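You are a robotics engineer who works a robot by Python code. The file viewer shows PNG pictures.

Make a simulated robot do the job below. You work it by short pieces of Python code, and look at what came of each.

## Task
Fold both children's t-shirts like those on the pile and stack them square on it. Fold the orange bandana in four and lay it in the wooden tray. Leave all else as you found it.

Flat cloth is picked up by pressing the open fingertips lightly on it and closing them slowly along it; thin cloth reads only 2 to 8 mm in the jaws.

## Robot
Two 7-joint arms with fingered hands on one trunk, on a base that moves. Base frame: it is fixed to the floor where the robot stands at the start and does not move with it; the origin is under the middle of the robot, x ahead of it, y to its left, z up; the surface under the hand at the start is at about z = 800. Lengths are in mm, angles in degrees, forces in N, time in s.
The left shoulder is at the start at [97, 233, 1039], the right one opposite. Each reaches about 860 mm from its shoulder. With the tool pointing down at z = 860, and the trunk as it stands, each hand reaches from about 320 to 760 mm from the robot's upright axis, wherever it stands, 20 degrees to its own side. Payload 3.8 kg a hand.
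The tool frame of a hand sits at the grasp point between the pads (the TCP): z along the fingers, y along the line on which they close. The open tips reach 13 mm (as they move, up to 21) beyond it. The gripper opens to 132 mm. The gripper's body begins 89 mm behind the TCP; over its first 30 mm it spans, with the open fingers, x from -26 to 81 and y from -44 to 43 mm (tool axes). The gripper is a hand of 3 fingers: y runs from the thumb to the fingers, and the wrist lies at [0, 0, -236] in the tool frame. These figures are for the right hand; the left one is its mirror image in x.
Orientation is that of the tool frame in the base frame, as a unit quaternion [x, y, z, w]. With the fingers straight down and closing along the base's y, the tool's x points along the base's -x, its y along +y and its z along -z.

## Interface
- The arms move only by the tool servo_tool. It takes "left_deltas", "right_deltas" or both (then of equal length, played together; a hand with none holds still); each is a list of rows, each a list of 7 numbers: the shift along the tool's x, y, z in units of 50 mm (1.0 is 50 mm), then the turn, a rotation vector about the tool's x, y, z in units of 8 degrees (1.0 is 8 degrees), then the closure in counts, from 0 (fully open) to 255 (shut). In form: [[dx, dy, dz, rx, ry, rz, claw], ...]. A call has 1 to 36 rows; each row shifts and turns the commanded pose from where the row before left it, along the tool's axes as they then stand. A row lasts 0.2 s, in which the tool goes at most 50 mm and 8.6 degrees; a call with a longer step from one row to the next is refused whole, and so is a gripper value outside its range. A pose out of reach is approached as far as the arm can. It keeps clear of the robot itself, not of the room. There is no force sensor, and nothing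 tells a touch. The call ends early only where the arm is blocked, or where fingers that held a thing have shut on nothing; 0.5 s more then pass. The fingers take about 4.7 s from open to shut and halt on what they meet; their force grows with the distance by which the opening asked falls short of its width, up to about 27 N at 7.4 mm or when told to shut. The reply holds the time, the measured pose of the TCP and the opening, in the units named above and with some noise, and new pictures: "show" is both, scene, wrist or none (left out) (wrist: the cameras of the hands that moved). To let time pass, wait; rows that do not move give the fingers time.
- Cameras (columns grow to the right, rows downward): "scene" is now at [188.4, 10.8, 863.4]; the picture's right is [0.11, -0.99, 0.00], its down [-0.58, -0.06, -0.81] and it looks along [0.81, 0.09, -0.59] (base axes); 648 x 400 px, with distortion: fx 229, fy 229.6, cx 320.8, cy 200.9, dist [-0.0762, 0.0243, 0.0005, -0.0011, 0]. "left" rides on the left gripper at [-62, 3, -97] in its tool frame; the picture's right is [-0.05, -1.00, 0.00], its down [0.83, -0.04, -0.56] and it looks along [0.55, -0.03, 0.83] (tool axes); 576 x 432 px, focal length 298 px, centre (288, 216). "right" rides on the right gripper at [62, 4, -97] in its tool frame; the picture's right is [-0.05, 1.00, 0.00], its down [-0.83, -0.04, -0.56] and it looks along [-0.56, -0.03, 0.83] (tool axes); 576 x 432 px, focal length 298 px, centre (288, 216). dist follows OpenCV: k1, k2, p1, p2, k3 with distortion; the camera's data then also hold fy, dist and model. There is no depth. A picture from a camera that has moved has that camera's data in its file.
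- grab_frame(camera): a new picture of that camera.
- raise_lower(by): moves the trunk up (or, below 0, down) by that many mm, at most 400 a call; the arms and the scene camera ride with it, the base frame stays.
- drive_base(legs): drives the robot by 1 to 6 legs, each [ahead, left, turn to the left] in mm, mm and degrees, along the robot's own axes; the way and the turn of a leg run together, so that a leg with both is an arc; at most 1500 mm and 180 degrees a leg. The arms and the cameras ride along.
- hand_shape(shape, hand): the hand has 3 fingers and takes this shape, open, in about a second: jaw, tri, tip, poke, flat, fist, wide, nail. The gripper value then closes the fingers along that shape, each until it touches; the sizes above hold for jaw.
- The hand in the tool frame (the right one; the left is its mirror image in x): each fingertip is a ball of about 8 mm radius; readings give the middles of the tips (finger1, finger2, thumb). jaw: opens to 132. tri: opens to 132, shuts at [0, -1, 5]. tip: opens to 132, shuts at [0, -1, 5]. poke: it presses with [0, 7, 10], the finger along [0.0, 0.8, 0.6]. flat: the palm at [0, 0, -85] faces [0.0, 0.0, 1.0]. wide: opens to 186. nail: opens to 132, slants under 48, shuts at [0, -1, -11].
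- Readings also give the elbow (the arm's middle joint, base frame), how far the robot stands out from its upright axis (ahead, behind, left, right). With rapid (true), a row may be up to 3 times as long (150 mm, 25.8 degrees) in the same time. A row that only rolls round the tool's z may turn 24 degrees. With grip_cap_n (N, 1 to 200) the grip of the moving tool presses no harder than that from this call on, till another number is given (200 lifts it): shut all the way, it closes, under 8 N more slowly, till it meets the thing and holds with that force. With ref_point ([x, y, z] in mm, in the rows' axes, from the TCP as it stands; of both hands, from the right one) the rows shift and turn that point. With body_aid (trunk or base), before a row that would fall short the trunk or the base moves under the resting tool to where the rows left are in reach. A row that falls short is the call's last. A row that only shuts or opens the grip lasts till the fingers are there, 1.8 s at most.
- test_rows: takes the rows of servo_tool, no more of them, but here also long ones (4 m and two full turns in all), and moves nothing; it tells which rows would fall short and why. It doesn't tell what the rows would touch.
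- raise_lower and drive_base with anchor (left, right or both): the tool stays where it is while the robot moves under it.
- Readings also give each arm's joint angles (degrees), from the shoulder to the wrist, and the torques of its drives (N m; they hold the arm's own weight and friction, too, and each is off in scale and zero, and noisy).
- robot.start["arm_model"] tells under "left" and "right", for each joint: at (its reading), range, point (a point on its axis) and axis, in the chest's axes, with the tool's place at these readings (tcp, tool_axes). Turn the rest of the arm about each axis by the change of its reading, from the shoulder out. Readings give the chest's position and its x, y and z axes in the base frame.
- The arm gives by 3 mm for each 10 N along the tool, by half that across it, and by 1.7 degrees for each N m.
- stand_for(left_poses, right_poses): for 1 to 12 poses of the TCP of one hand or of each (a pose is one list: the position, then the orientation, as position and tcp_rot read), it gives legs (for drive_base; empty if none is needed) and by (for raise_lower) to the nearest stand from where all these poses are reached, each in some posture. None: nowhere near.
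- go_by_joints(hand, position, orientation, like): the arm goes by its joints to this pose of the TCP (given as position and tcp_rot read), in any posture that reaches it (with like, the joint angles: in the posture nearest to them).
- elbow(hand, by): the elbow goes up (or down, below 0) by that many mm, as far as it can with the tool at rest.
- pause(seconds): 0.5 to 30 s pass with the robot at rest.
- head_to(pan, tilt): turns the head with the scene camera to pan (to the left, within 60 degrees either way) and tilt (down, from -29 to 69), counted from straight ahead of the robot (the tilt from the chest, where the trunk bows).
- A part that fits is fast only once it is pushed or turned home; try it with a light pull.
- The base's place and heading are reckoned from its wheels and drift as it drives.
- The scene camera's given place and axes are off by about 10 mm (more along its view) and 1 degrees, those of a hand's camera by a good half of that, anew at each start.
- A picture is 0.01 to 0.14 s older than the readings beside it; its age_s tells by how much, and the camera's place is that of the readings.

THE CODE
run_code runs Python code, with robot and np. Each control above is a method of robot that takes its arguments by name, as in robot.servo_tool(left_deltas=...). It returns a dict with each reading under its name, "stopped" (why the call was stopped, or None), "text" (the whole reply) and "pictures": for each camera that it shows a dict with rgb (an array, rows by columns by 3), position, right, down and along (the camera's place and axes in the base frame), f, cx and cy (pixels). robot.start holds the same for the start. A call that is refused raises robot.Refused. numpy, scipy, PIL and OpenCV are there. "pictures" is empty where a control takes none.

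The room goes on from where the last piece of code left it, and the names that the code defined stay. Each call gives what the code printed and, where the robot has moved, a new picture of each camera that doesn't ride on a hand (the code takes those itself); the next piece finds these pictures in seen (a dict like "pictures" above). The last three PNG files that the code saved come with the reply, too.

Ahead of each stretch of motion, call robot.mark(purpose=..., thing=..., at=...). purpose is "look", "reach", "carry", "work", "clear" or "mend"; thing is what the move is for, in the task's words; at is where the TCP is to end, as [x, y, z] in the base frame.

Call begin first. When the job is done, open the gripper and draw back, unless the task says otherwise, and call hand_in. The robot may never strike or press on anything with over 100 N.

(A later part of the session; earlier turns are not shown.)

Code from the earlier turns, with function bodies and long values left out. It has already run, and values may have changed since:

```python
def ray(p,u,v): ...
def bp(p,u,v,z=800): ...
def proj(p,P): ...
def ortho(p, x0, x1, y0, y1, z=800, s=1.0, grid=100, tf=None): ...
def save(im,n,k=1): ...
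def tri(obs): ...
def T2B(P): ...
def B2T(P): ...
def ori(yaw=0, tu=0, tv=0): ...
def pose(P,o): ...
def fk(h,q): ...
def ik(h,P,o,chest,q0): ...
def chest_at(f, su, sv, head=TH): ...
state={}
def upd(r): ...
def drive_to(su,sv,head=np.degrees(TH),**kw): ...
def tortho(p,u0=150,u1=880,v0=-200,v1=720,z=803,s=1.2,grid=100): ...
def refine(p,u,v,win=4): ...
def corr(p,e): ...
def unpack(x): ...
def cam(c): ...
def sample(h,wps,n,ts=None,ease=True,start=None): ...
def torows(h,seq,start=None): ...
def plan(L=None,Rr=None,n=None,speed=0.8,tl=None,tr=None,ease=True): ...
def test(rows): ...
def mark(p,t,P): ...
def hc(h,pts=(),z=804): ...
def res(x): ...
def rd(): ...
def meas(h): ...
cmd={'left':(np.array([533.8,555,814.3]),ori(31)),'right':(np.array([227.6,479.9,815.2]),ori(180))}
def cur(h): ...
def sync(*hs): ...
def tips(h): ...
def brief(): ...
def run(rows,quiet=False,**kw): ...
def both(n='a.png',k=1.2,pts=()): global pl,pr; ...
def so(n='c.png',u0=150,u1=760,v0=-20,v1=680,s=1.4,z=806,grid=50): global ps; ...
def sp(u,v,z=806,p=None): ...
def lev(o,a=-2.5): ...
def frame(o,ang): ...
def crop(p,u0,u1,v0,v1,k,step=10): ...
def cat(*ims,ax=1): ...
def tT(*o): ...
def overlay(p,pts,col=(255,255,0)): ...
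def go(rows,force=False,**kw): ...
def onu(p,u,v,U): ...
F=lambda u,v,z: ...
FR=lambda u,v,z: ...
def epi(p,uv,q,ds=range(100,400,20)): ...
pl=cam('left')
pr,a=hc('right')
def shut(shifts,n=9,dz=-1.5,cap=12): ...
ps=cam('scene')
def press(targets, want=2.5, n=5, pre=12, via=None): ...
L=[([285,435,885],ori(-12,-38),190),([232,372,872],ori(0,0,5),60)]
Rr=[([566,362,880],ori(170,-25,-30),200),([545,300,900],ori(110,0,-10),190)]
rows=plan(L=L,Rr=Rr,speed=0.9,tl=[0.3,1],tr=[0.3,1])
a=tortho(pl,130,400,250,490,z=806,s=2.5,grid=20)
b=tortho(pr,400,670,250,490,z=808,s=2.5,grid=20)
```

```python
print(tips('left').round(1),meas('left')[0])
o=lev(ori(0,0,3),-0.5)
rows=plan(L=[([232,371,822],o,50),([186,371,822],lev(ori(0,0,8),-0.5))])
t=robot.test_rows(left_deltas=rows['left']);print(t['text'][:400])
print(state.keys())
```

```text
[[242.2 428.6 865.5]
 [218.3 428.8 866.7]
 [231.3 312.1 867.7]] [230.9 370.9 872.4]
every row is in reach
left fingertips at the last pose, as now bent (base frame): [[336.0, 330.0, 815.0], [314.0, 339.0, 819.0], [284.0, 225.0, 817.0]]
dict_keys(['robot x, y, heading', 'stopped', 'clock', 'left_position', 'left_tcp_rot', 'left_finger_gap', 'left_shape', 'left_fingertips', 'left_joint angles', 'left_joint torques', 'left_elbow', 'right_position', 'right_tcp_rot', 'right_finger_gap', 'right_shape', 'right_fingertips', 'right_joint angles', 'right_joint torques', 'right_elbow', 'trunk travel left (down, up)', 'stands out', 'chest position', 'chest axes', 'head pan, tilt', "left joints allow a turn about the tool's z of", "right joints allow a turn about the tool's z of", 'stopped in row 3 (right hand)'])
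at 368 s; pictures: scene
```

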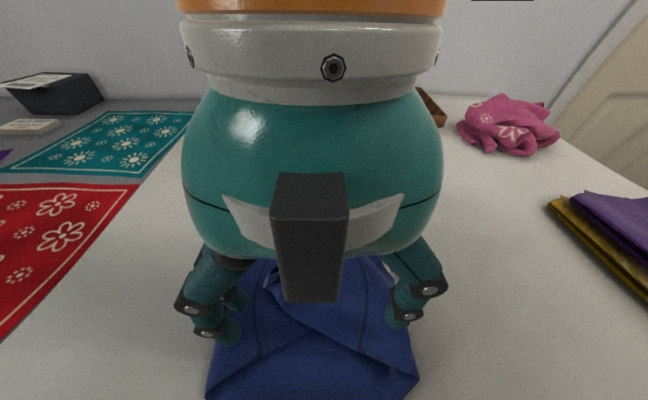

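```python
mark('work','blue t-shirt',[186,371,822])
press({'left':([231,371,822.5],lev(ori(0,0,3),-0.8),55)},want=2.3,pre=16)
go(plan(L=[(cmd['left'][0]+[-46,0,0],lev(ori(0,0,6),-0.8))],n=6))
both('w.png')
a=tortho(pl,100,340,250,490,z=806,s=2.5,grid=20)
b=tortho(pr,400,640,250,490,z=808,s=2.5,grid=20)
save(cat(a,b),'a.png')
```

```text
press {'left': (0.7, 820.9)}
press {'left': (2.7, 819.8)}
NOT RUN: left hand would fall short: row 5, 6 (row 5: the arm would meet the robot's body; short by 5.0 mm and 0.0 degrees; the last pose is in reach with the trunk moved by -100.0 mm; with body_aid the robot looks for a place from which the rows are in reach)
left 
Traceback (most recent call last):
  File "code114", line 3, in <module>
    go(plan(L=[(cmd['left'][0]+[-46,0,0],lev(ori(0,0,6),-0.8))],n=6))
    ~~^^^^^^^^^^^^^^^^^^^^^^^^^^^^^^^^^^^^^^^^^^^^^^^^^^^^^^^^^^^^^^^
  File "code41", line 7, in go
    print('NOT RUN:',t['text'].split('fingertips at')[0][:600]);raise SystemExit
                                                                ^^^^^^^^^^^^^^^^
SystemExit
at 370 s; pictures: scene
```

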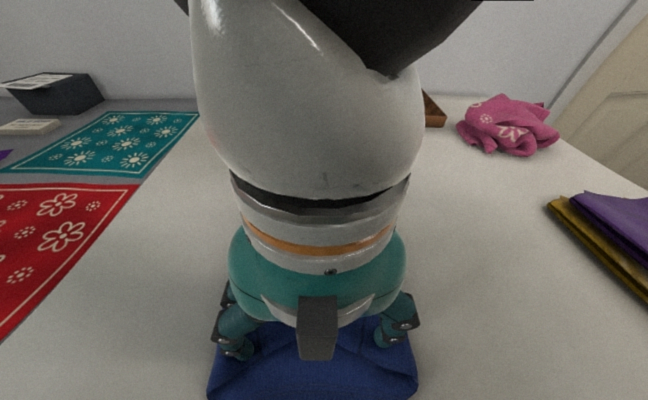

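```python
for tv in (8,10,12):
    rows=plan(L=[(cmd['left'][0]+[-46,0,0.5],lev(ori(0,0,tv),-0.8))],n=6)
    t=robot.test_rows(left_deltas=rows['left'])
    if 'every row' in t['text']: break
print(tv)
go(rows)
both('w.png')
a=tortho(pl,100,340,250,490,z=806,s=2.5,grid=20)
b=tortho(pr,400,640,250,490,z=808,s=2.5,grid=20)
save(cat(a,b),'a.png')
```

```text
8
left [186.9 369.5 820.9] off [ 1.9 -1.5  3.3] 0.7 gap 104.7 q [  96.   24. -103.  124. -100.   61.   29.]
right [545.2 300.2 899.3] off [ 0.2  0.2 -0.7] 0.1 gap 31.2 q [ 95.  35. -90.  75. -92.  70.  41.]
base [-15. 366.] -20.9 stopped None t 371.9
at 372 s; pictures: scene, w.png, a.png
```

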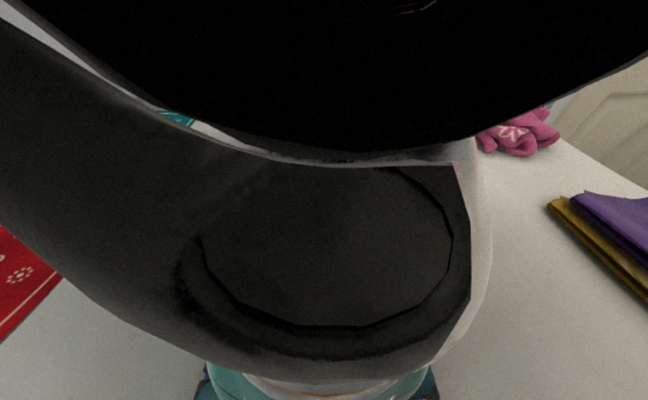

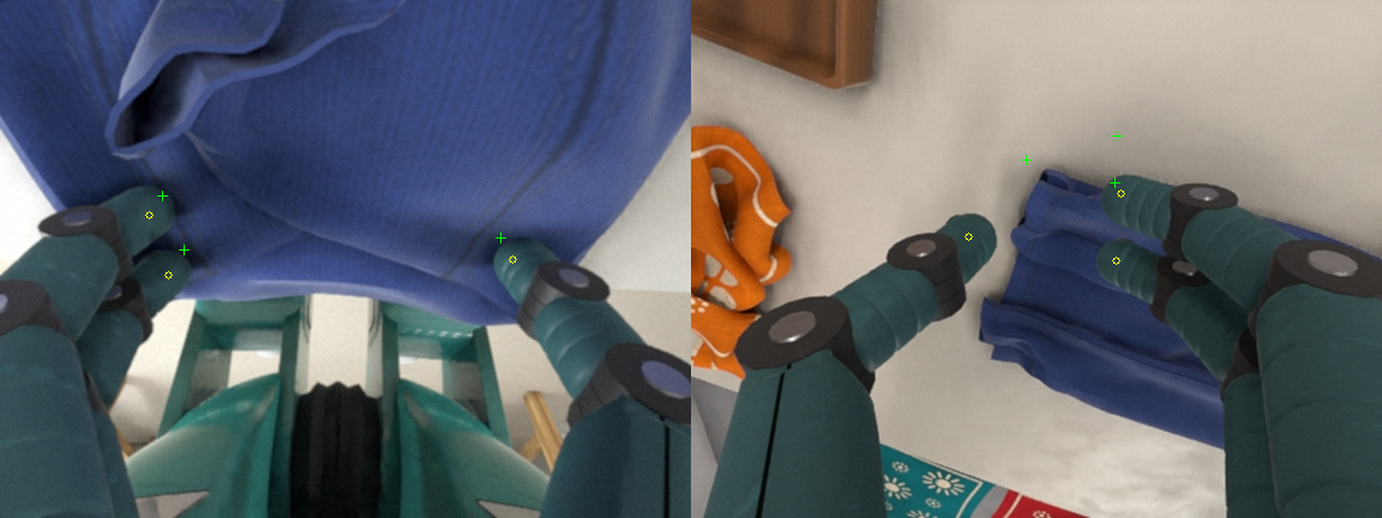

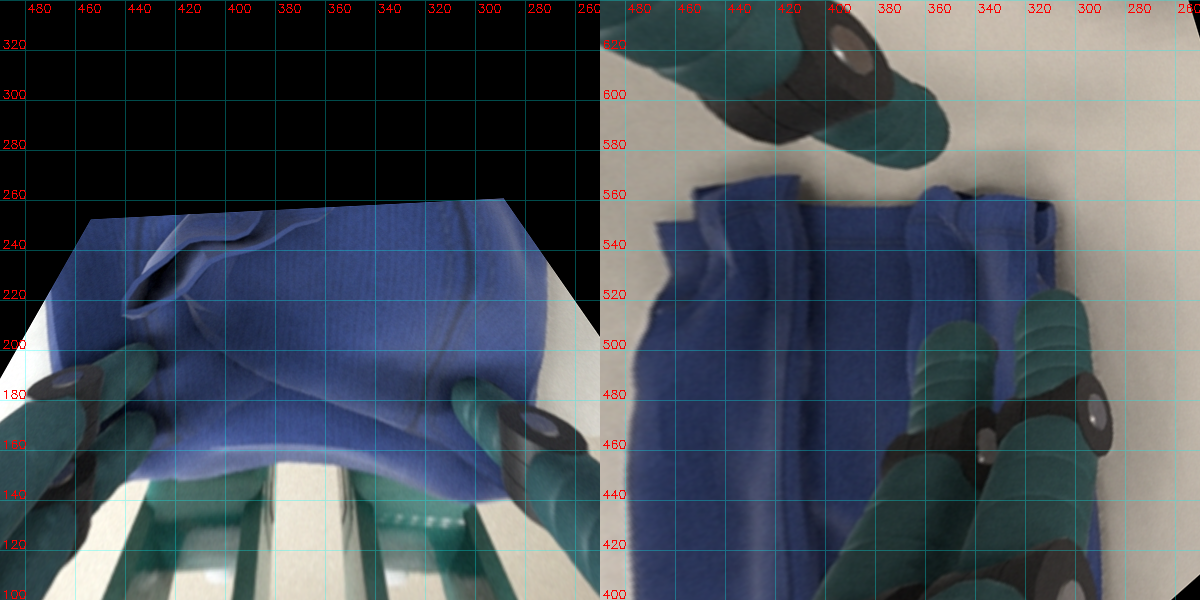

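```python
mark('reach','blue t-shirt',[526,440,850])
L=[([200,375,865],ori(3,0,8),70),([380,440,905],ori(50,-6,0),150),([526,442,852],lev(ori(90,-5,0),-2),195)]
Rr=[([535,315,890],ori(100,3,-5),195),([526,334,850],lev(ori(90,5,0),-2.5),195)]
rows=plan(L=L,Rr=Rr,speed=1.0)
print(len(rows['left']))
go(rows)
both('w.png')
a=tortho(pl,420,620,260,500,z=809,s=2.5,grid=20)
b=tortho(pr,420,620,260,500,z=809,s=2.5,grid=20)
save(cat(a,b),'a.png')
print(tips('left').round(1),tips('right').round(1))
```

```text
16
left [525.7 442.  851.6] off [-0.3  0.  -0.4] 0.2 gap 31.5 q [ 93.  33. -97.  66. -74.  66.  47.]
right [526.  333.6 849. ] off [ 0.  -0.4 -1. ] 0.1 gap 30.0 q [ 89.  26. -86.  59. -82.  73.  49.]
base [-15. 366.] -20.9 stopped None t 376.4
[[502.6 453.9 846.1]
 [501.8 429.4 848.7]
 [549.5 441.7 847.1]] [[503.1 321.5 844. ]
 [501.9 346.5 845.3]
 [550.5 333.4 843.6]]
at 376 s; pictures: scene, w.png, a.png
```

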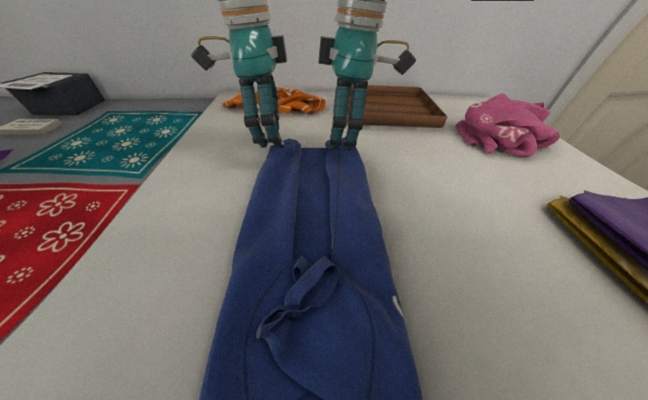

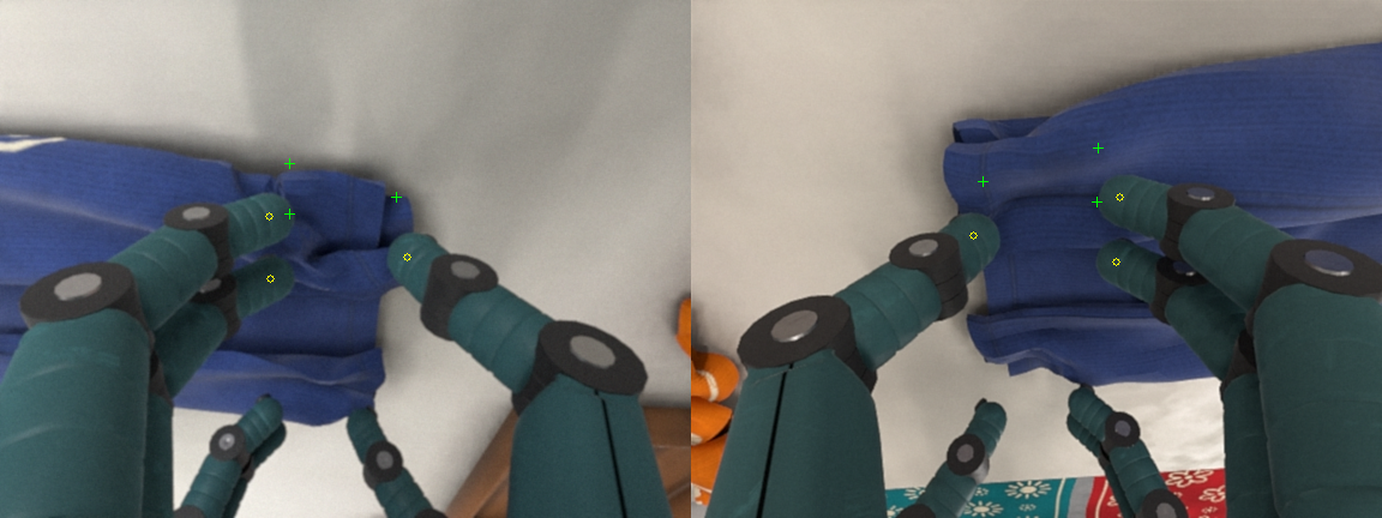

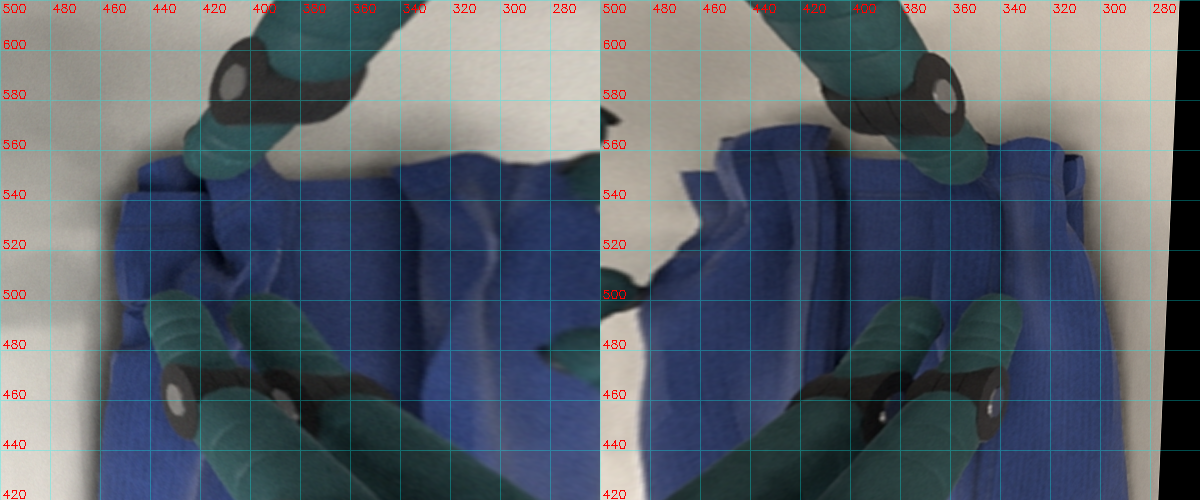

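```python
mark('reach','blue t-shirt',[516,433,822])
press({'left':([516,433,822],lev(ori(90,-4,0),-2),195),'right':([525,335,818.5],lev(ori(90,4,0),-2.5),195)},want=3,pre=18)
mark('work','blue t-shirt',[500,433,850])
shut({'left':np.array([-6,0.]),'right':np.array([-9,0.])},n=9,cap=15)
go(plan(L=[(cmd['left'][0]+[-5,0,35],)],Rr=[(cmd['right'][0]+[-8,0,35],)],n=4))
both('w.png')
```

```text
press {'left': (1.7, 820.7), 'right': (3.9, 819.4)}
press {'left': (2.8, 820.5), 'right': (3.9, 819.4)}
gaps {'left': 10.2, 'right': 11.1}
left [503.8 432.9 850.7] off [-1.2 -0.1 -0.5] 0.3 gap 8.7 q [ 94.  34. -98.  72. -76.  65.  53.]
right [507.7 335.  850. ] off [-0.3 -0.   1. ] 0.2 gap 10.5 q [ 89.  28. -87.  66. -83.  72.  54.]
base [-15. 366.] -20.9 stopped None t 383.2
at 383 s; pictures: scene, w.png
```

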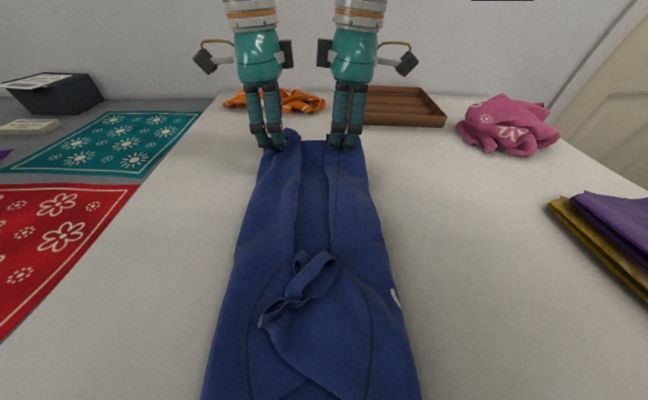

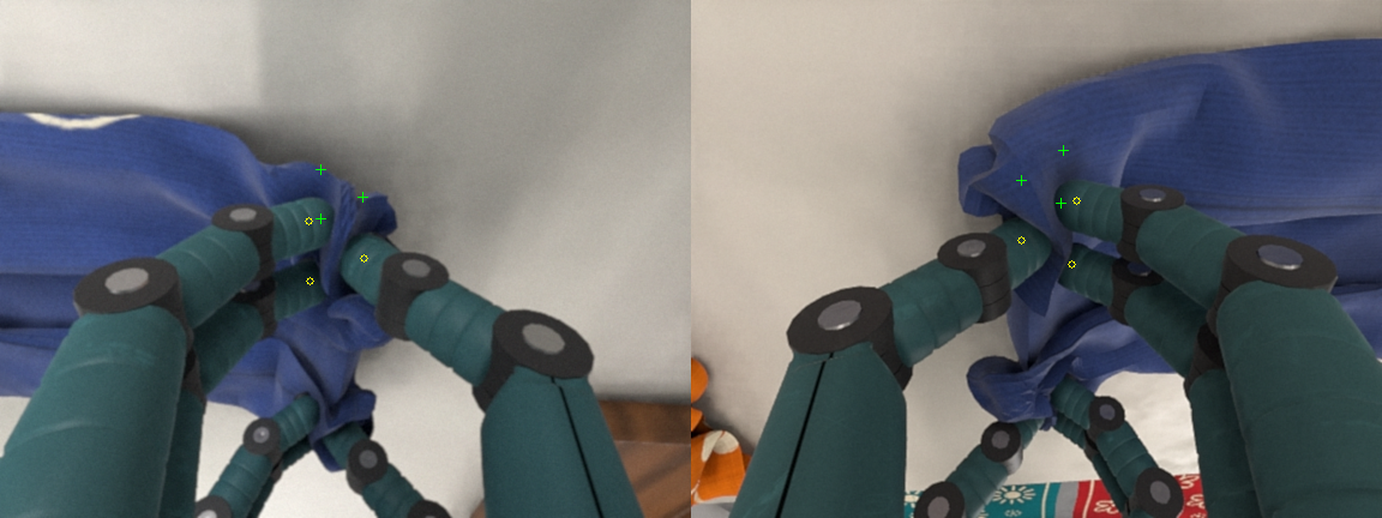

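```python
print(state['stands out'],state['chest position'])
for sh in (180,210,240,275):
    L=[([450,436,925],ori(90,-6,-15)),([250+sh,436,925],ori(90,-8,-25)),([186+sh,436,842],ori(90,-10,-50)),([125+sh,438,800],ori(90,-10,-60)),([150+sh,438,806],ori(90,-10,-60))]
    Rr=[([455,332,925],ori(90,6,-15)),([256+sh,332,925],ori(90,8,-25)),([192+sh,332,842],ori(90,10,-50)),([130+sh,310,800],ori(90,10,-60)),([155+sh,310,806],ori(90,10,-60))]
    rows=plan(L=L,Rr=Rr,n=24)
    t=robot.test_rows(**{h+'_deltas':v for h,v in rows.items()});print(sh,len(rows['left']),t['text'].split('fingertips at')[0][:500])
```

```text
[580.0, 280.0, 370.0, 340.0] [100.8, 353.8, 1184.0]
180 24 left hand would fall short: row 18, 20 (row 18: joint 5, 7 at its end (1 is at the shoulder); short by 11.0 mm and 2.0 degrees; another posture of the arm reaches the last pose; with body_aid the robot looks for a place from which the rows are in reach)
right hand would fall short: row 21 (row 21: joint 5, 7 at its end (1 is at the shoulder); short by 11.0 mm and 2.0 degrees; another posture of the arm reaches the last pose; with body_aid the robot looks for a place from which the rows are in re
210 24 left hand would fall short: row 18, 21 (row 18: joint 5, 7 at its end (1 is at the shoulder); short by 21.0 mm and 3.0 degrees; another posture of the arm reaches the last pose; with body_aid the robot looks for a place from which the rows are in reach)
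right hand would fall short: row 20 (row 20: joint 5, 7 at its end (1 is at the shoulder); short by 9.0 mm and 1.0 degrees; another posture of the arm reaches the last pose; with body_aid the robot looks for a place from which the rows are in rea
240 24 left hand would fall short: row 16, 18, 21 (row 16: joint 5 at its end (1 is at the shoulder); short by 5.0 mm and 1.0 degrees; another posture of the arm reaches the last pose; with body_aid the robot looks for a place from which the rows are in reach)
right hand would fall short: row 20 (row 20: joint 5, 7 at its end (1 is at the shoulder); short by 10.0 mm and 1.0 degrees; another posture of the arm reaches the last pose; with body_aid the robot looks for a place from which the rows are in re
275 24 left hand would fall short: row 17, 18, 20 (row 17: joint 5 at its end (1 is at the shoulder); short by 14.0 mm and 3.0 degrees; another posture of the arm reaches the last pose; with body_aid the robot looks for a place from which the rows are in reach)
right hand would fall short: row 20 (row 20: joint 5, 7 at its end (1 is at the shoulder); short by 11.0 mm and 2.0 degrees; another posture of the arm reaches the last pose; with body_aid the robot looks for a place from which the rows are in r
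at 383 s; pictures: scene
```

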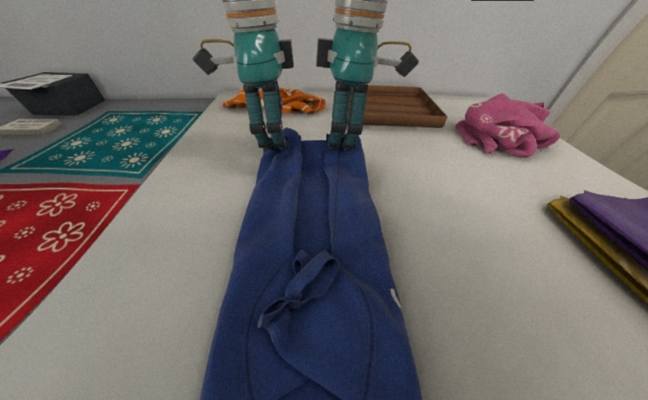

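```python
am=robot.start['arm_model']
print([j['range'] for j in am['left']['joints']] if 'joints' in am['left'] else am['left'])
def tt(rows):
    t=robot.test_rows(**{h+'_deltas':v for h,v in rows.items()});s=t['text'].split('fingertips at')[0]
    return 'OK' if 'every row' in s else ' | '.join(x[:150] for x in s.split('\n') if 'short' in x)
for sh in (210,275):
  for tu in (0,20,30):
    for tv in (-52,-60):
        L=[([450,436,925],ori(90,-6,-15)),([250+sh,436,925],ori(90,-tu*.5-3,-25)),([186+sh,436,842],ori(90,-tu,-46)),([125+sh,438,800],ori(90,-tu,tv)),([150+sh,438,806],ori(90,-tu,tv))]
        Rr=[([455,332,925],ori(90,6,-15)),([256+sh,332,925],ori(90,tu*.5+3,-25)),([192+sh,332,842],ori(90,tu,-46)),([130+sh,310,800],ori(90,tu,tv)),([155+sh,310,806],ori(90,tu,tv))]
        print(sh,tu,tv,tt(plan(L=L,Rr=Rr,n=24)))
```

```text
{'at': [127.53, 94.14, -65.02, 131.57, -60.31, 99.03, -19.78], 'range': [[-66.0, 170.0], [-23.0, 147.0], [-147.0, 147.0], [2.0, 144.0], [-164.0, 164.0], [-115.0, 115.0], [-172.0, 172.0]], 'point': [[20.0, 173.9, 0.0], [36.2, 233.2, 31.4], [53.5, 319.3, 71.9], [107.0, 506.7, 189.4], [139.9, 429.0, 242.5], [182.9, 240.8, 303.3], [211.1, 241.3, 256.0]], 'axis': [[0.0, -0.9553, -0.2955], [-0.6091, -0.2344, 0.7577], [-0.179, -0.89, -0.4193], [0.8784, 0.0473, -0.4755], [-0.2126, 0.9298, -0.3004], [0.8069, 0.3405, 0.4827], [-0.5109, -0.0079, 0.8596]], 'slides': [False, False, False, False, False, False, False], 'tcp': [303.7, 242.7, 100.1], 'tool_axes': [[-0.8596, -0.0021, -0.511], [-0.0059, 1.0, 0.0057], [0.5109, 0.0079, -0.8596]]}
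210 0 -52 OK
210 0 -60 OK
210 20 -52 left hand would fall short: row 16, 17, 18, 19, 20, 21 (row 16: joint 5 at its end (1 is at the shoulder); short by 19.0 mm and 3.0 degrees; another p | right hand would fall short: row 16, 17, 18, 19, 20, 21 (row 16: joint 5 at its end (1 is at the shoulder); short by 16.0 mm and 3.0 degrees; another 
210 20 -60 left hand would fall short: row 16, 17, 18, 19, 20, 21 (row 16: joint 5 at its end (1 is at the shoulder); short by 21.0 mm and 4.0 degrees; another p | right hand would fall short: row 16, 17, 18, 19, 20, 21 (row 16: joint 5 at its end (1 is at the shoulder); short by 17.0 mm and 3.0 degrees; another 
210 30 -52 left hand would fall short: row 17, 18, 19, 20, 21 (row 17: joint 5 at its end (1 is at the shoulder); short by 15.0 mm and 3.0 degrees; another postu | right hand would fall short: row 16, 17, 18, 19, 20, 21, 23 (row 16: joint 5 at its end (1 is at the shoulder); short by 16.0 mm and 3.0 degrees; anot
210 30 -60 left hand would fall short: row 16, 17, 18, 19, 20, 21 (row 16: joint 5 at its end (1 is at the shoulder); short by 6.0 mm and 1.0 degrees; another po | right hand would fall short: row 16, 17, 18, 19, 20, 21, 22 (row 16: joint 5 at its end (1 is at the shoulder); short by 16.0 mm and 3.0 degrees; anot
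275 0 -52 OK
275 0 -60 OK
275 20 -52 left hand would fall short: row 17, 18, 19, 20, 21 (row 17: joint 5 at its end (1 is at the shoulder); short by 16.0 mm and 3.0 degrees; another postu | right hand would fall short: row 17, 18, 19, 20, 21 (row 17: joint 5 at its end (1 is at the shoulder); short by 17.0 mm and 3.0 degrees; another post
275 20 -60 left hand would fall short: row 16, 17, 18, 19, 20, 21 (row 16: joint 5 at its end (1 is at the shoulder); short by 8.0 mm and 1.0 degrees; another po | right hand would fall short: row 16, 17, 18, 19, 20, 21 (row 16: joint 5 at its end (1 is at the shoulder); short by 3.0 mm and 1.0 degrees; another p
275 30 -52 right hand would fall short: row 17, 18, 19, 20, 21 (row 17: joint 5 at its end (1 is at the shoulder); short by 7.0 mm and 1.0 degrees; another postu
275 30 -60 right hand would fall short: row 17, 18, 19, 20, 21, 22 (row 17: joint 5 at its end (1 is at the shoulder); short by 8.0 mm and 2.0 degrees; another p
at 383 s; pictures: scene
```

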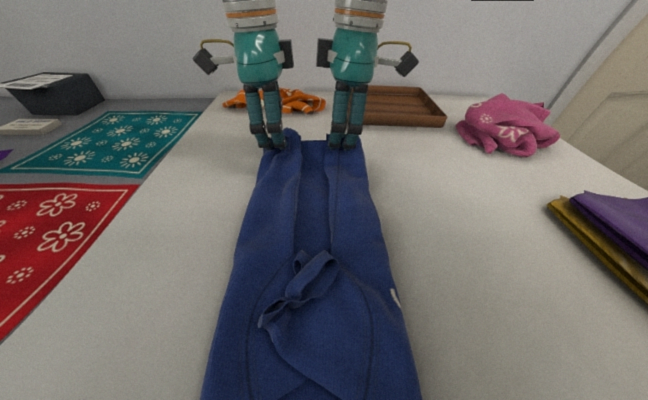

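```python
mark('work','blue t-shirt',[186,436,845])
go(plan(L=[([485,434,885],ori(90,-4,-8)),([448,436,912],ori(90,-3,-22))],Rr=[([490,334,885],ori(90,4,-8)),([454,332,912],ori(90,3,-22))],speed=0.7),quiet=True)
drive_to(-225,366);sync();brief()
both('w.png');so(u0=60,u1=560,v0=150,v1=600,s=1.8)
```

```text
left [237.3 436.6 911.5] off [0. 0. 0.] 0.0 gap 8.7 q [ 106.   46. -106.  114. -111.   57.  100.]
right [243.7 333.4 912.1] off [0. 0. 0.] 0.0 gap 6.9 q [  98.   41.  -94.  109. -112.   67.   96.]
base [-222.  368.] -20.8 stopped None t 387.8
at 388 s; pictures: scene, w.png, c.png
```

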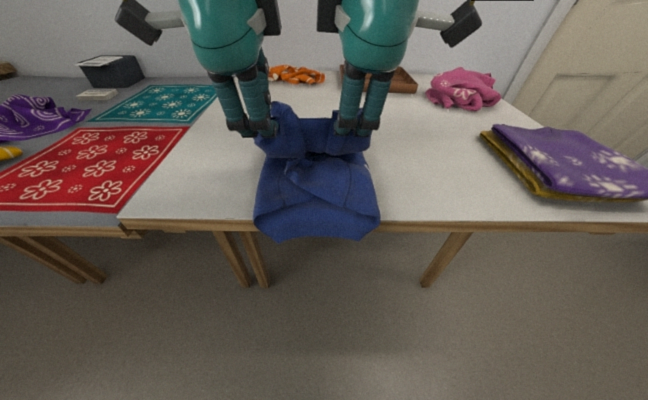

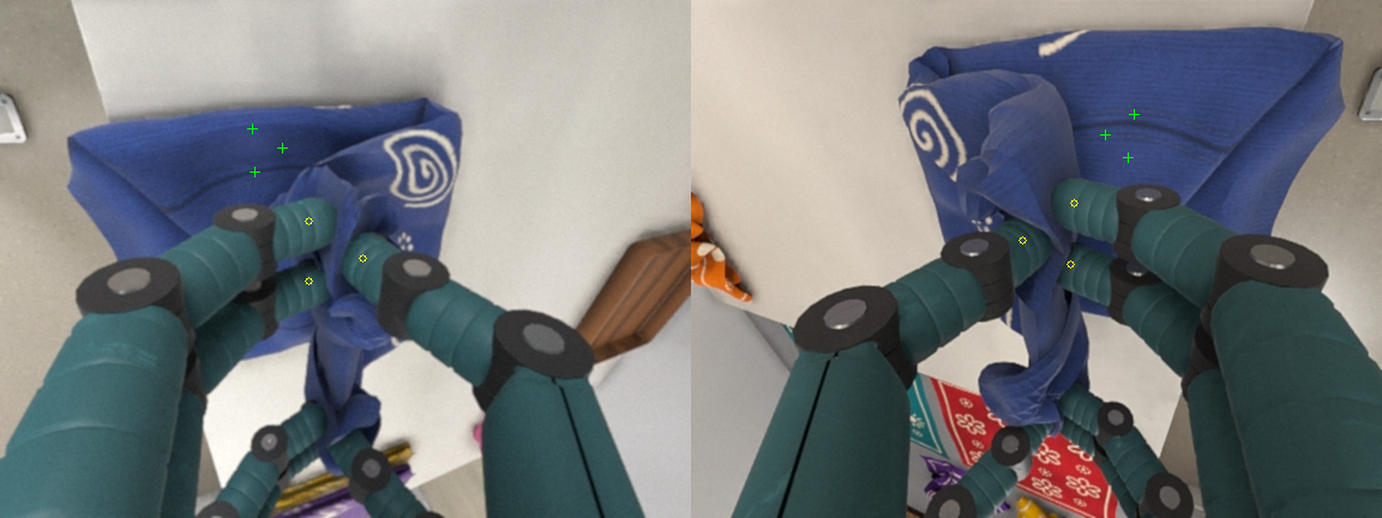

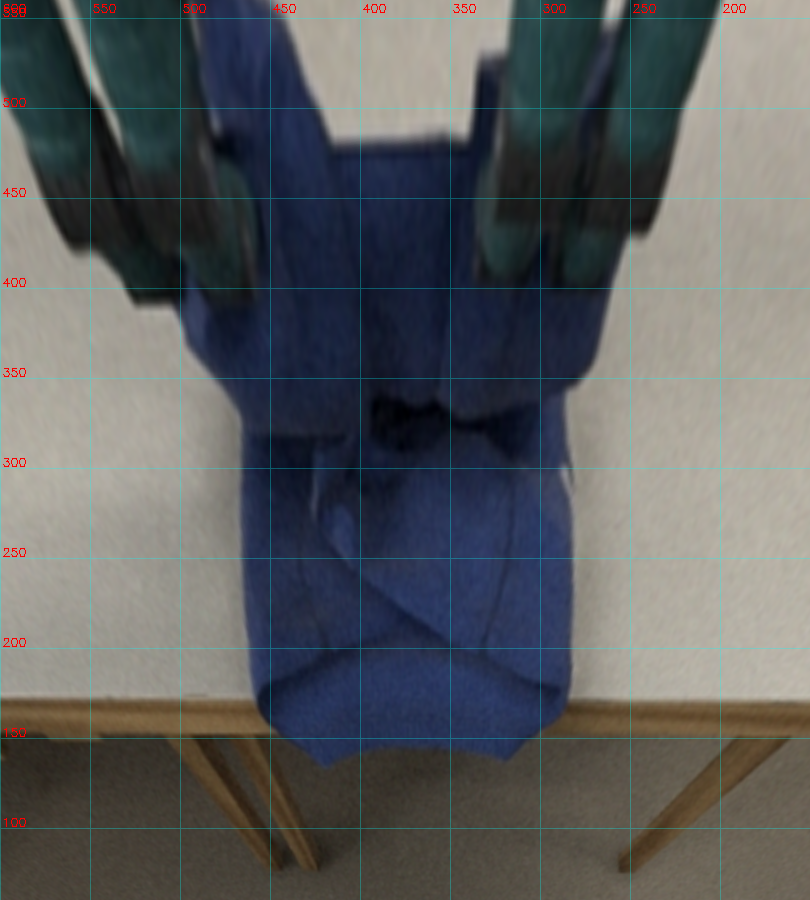

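```python
a=tortho(pl,100,420,270,500,z=808,s=2.2,grid=20)
b=tortho(pr,100,420,270,500,z=808,s=2.2,grid=20)
save(cat(a,b),'a.png')
save(crop(ps,220,420,80,260,5),'b.png')
```

```text
at 388 s; pictures: a.png, b.png
```

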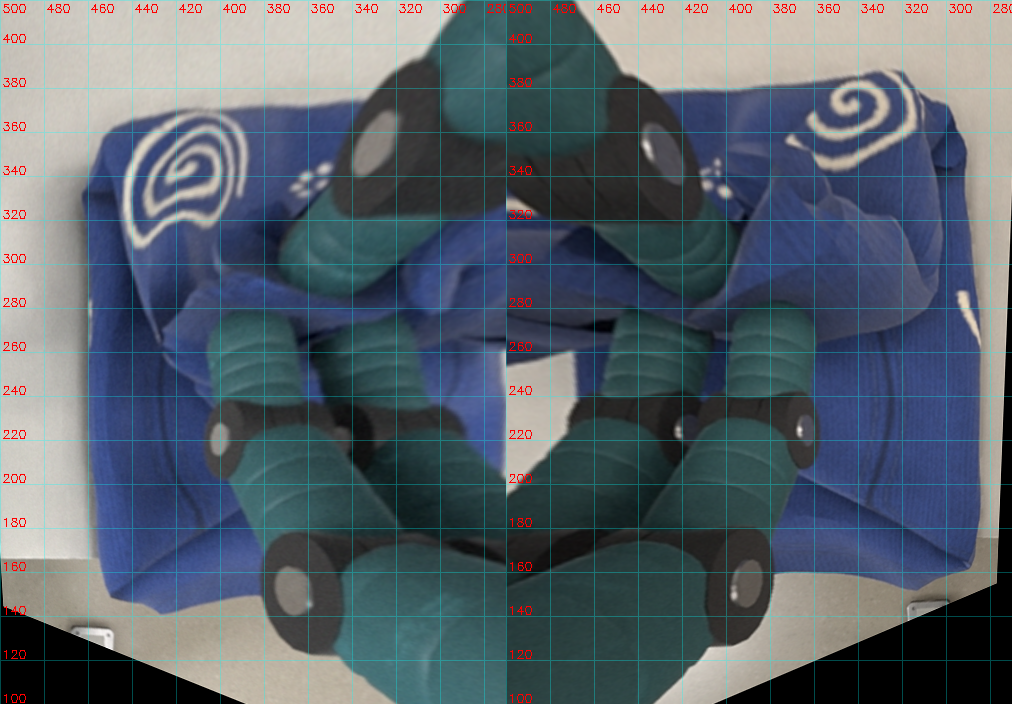

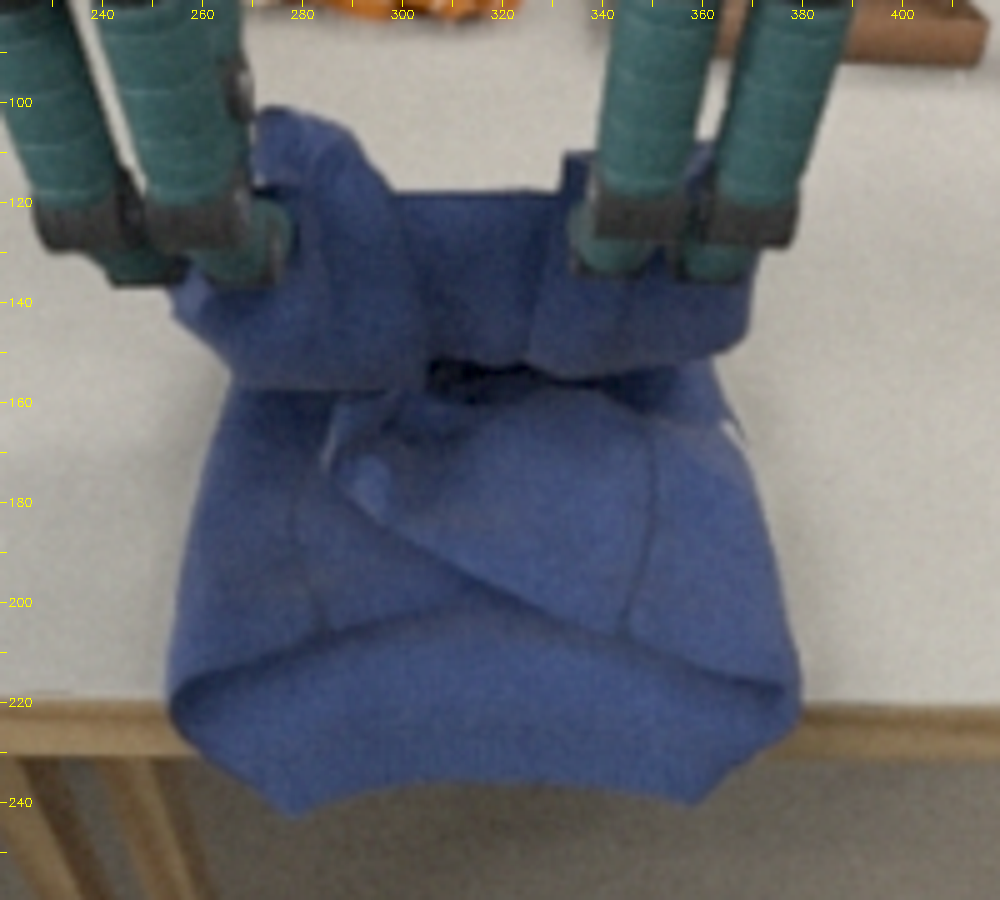

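```python
mark('work','blue t-shirt',[181,436,830])
press({'left':([197,436,830],ori(90,0,-46),255),'right':([207,332,827],ori(90,0,-46),255)},want=2.0,pre=16,via={'left':[([212,436,885],ori(90,-1,-34))],'right':[([220,332,885],ori(90,1,-34))]})
both('w.png');so(u0=60,u1=560,v0=150,v1=600,s=1.8)
brief()
```

```text
press {'left': (1.3, 829.3), 'right': (0.2, 825.2)}
press {'left': (1.2, 829.2), 'right': (1.2, 822.9)}
left [196.7 435.3 829.2] off [-0.3 -0.7  1.2] 0.4 gap 6.3 q [  92.   31. -116.  123. -157.   83.  135.]
right [206.4 332.5 822.9] off [-0.6  0.5  1.2] 0.2 gap 6.3 q [  87.   28. -109.  117. -156.   85.  128.]
base [-223.  368.] -20.8 stopped None t 390.5
at 391 s; pictures: scene, w.png, c.png
```

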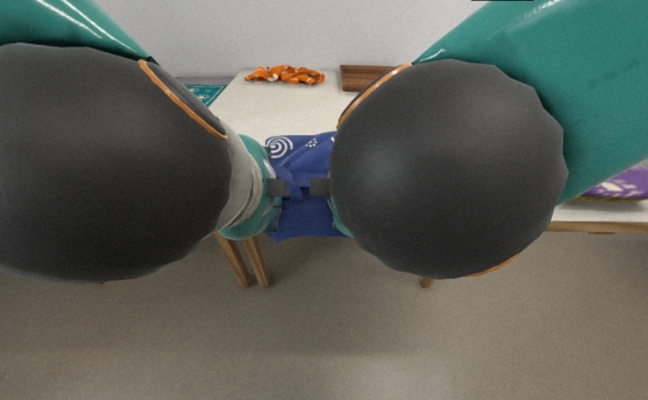

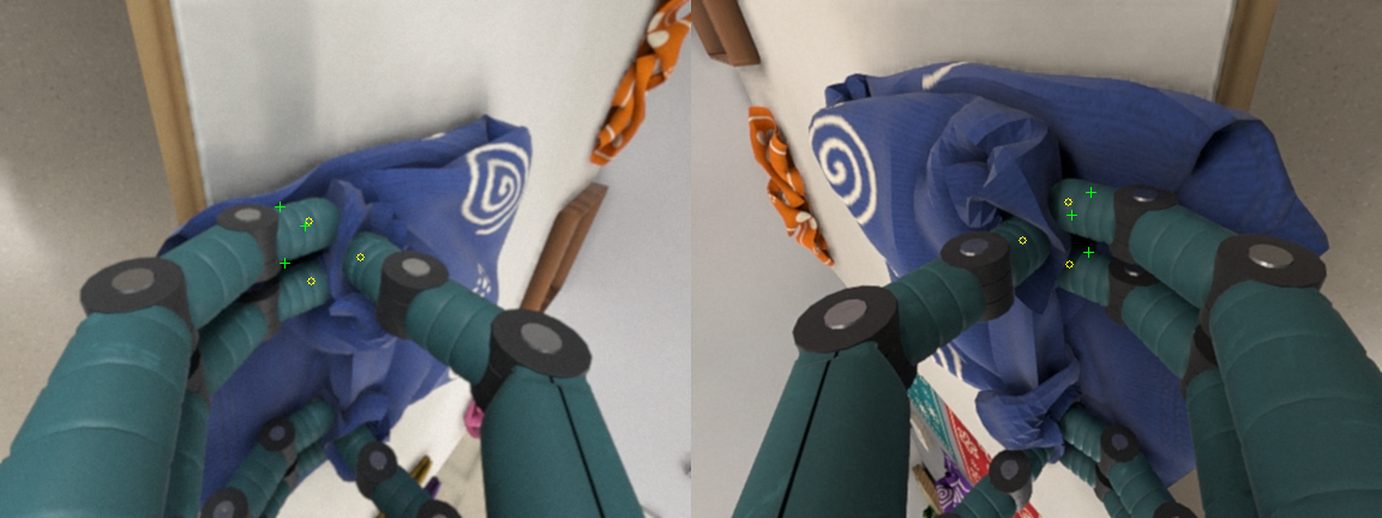

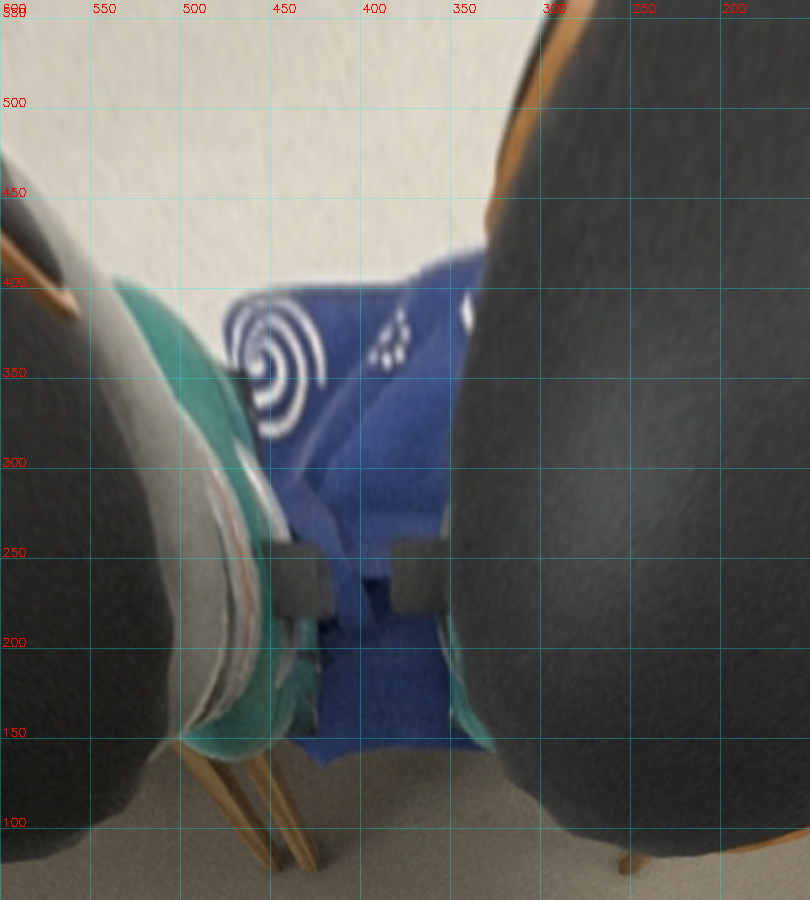

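```python
print(B2T(ps['position']),B2T(pl['position']),B2T(pr['position']))
save(cat(crop(pl,330,470,70,230,4),crop(pr,80,220,40,220,4)),'a.png')
for z in (805,815,825,835):
    print(z,sp(441,112,z,pl),sp(405,98,z,pl),sp(100,105,z,pr),sp(135,62,z,pr),sp(290,135,z,ps))
print('edge',sp(170,170,802,pl),sp(437,85,802,pr))
```

```text
[ -31.   371.3 1044.3] [123.4 502.2 897.3] [134.7 272.7 891.2]
805 [440.2 435.4 805. ] [347.2 459.  805. ] [567.5 352.6 805. ] [398.6 296.6 805. ] [401.8 428.2 805. ]
815 [405.9 442.7 815. ] [322.9 463.7 815. ] [517.3 343.4 815. ] [368.  293.9 815. ] [383.8 425.8 815. ]
825 [371.5 449.9 825. ] [298.7 468.4 825. ] [467.1 334.1 825. ] [337.4 291.1 825. ] [365.7 423.4 825. ]
835 [337.2 457.1 835. ] [274.4 473.1 835. ] [416.9 324.8 835. ] [306.7 288.3 835. ] [347.6 421.1 835. ]
edge [166.9 455.  802. ] [171.6 290.1 802. ]
at 391 s; pictures: a.png
```

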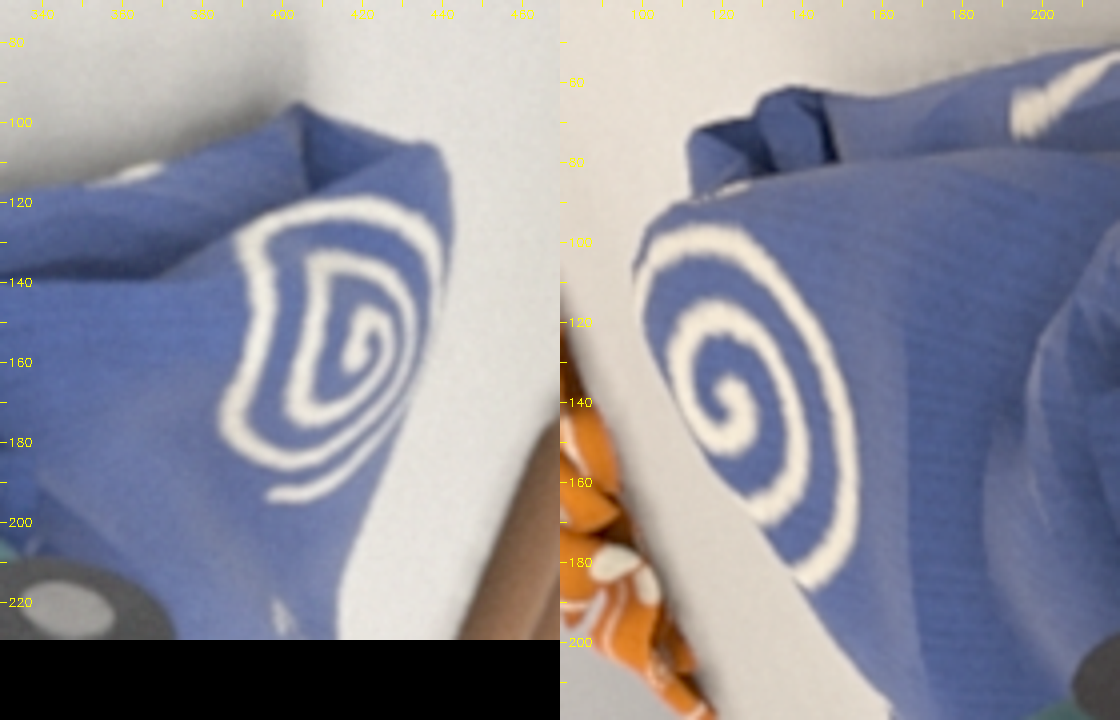

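```python
go(plan(L=[(cmd['left'][0]+[-16,0,-0.5],)],Rr=[(cmd['right'][0]+[-18,0,-0.5],)],n=3),quiet=True)
mark('clear','blue t-shirt',[120,436,835])
rows=plan(L=[([179,436,840],None,200),([150,437,838],ori(90,0,-42),200),([112,440,830],ori(90,0,-50),170)],Rr=[([187,332,835],None,200),([157,330,833],ori(90,0,-42),200),([119,310,826],ori(90,0,-50),170)],n=13,tl=[0.4,0.7,1],tr=[0.4,0.7,1],ease=False)
go(rows)
both('w.png');so(u0=60,u1=560,v0=150,v1=600,s=1.8)
```

```text
left [111.9 439.7 829.2] off [-0.1 -0.3 -0.8] 0.2 gap 43.8 q [  88.   22. -121.  133. -162.  104.  145.]
right [118.2 310.3 825.8] off [-0.8  0.3 -0.2] 0.2 gap 42.3 q [  88.   21. -119.  130. -161.  103.  144.]
base [-223.  368.] -20.8 stopped None t 396.5
at 396 s; pictures: scene, w.png, c.png
```

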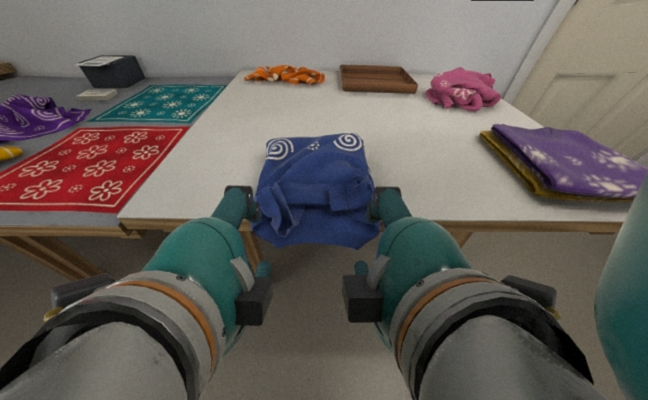

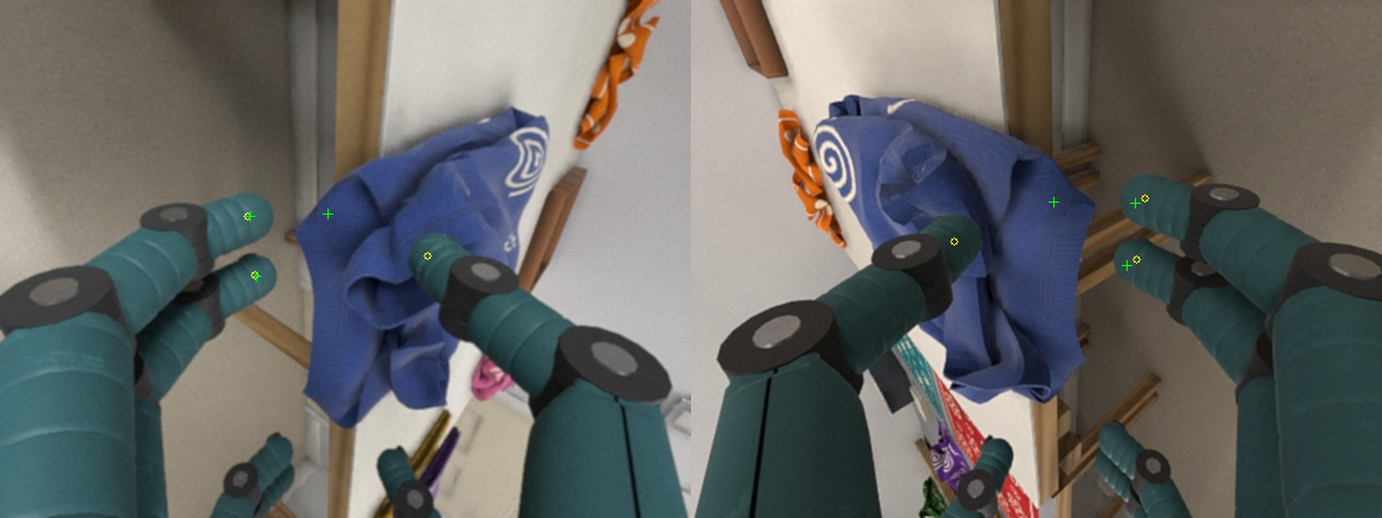

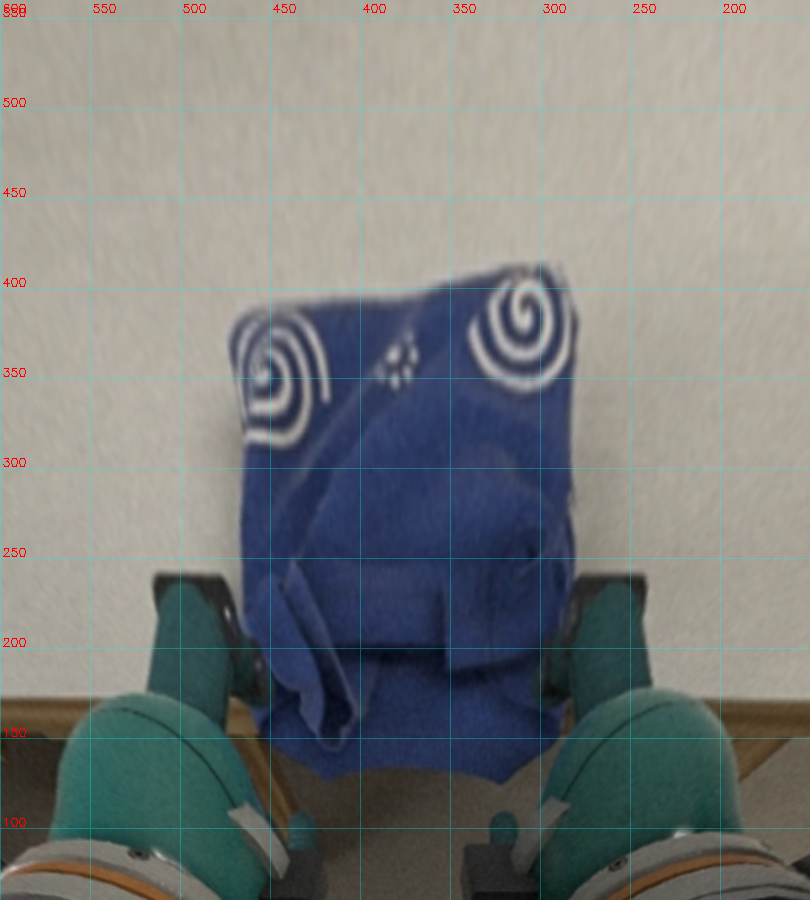

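```python
save(crop(ps,235,395,120,260,7),'b.png')
save(cat(crop(pl,230,480,70,380,3),crop(pr,80,350,60,360,3)),'a.png')
```

```text
at 396 s; pictures: b.png, a.png
```

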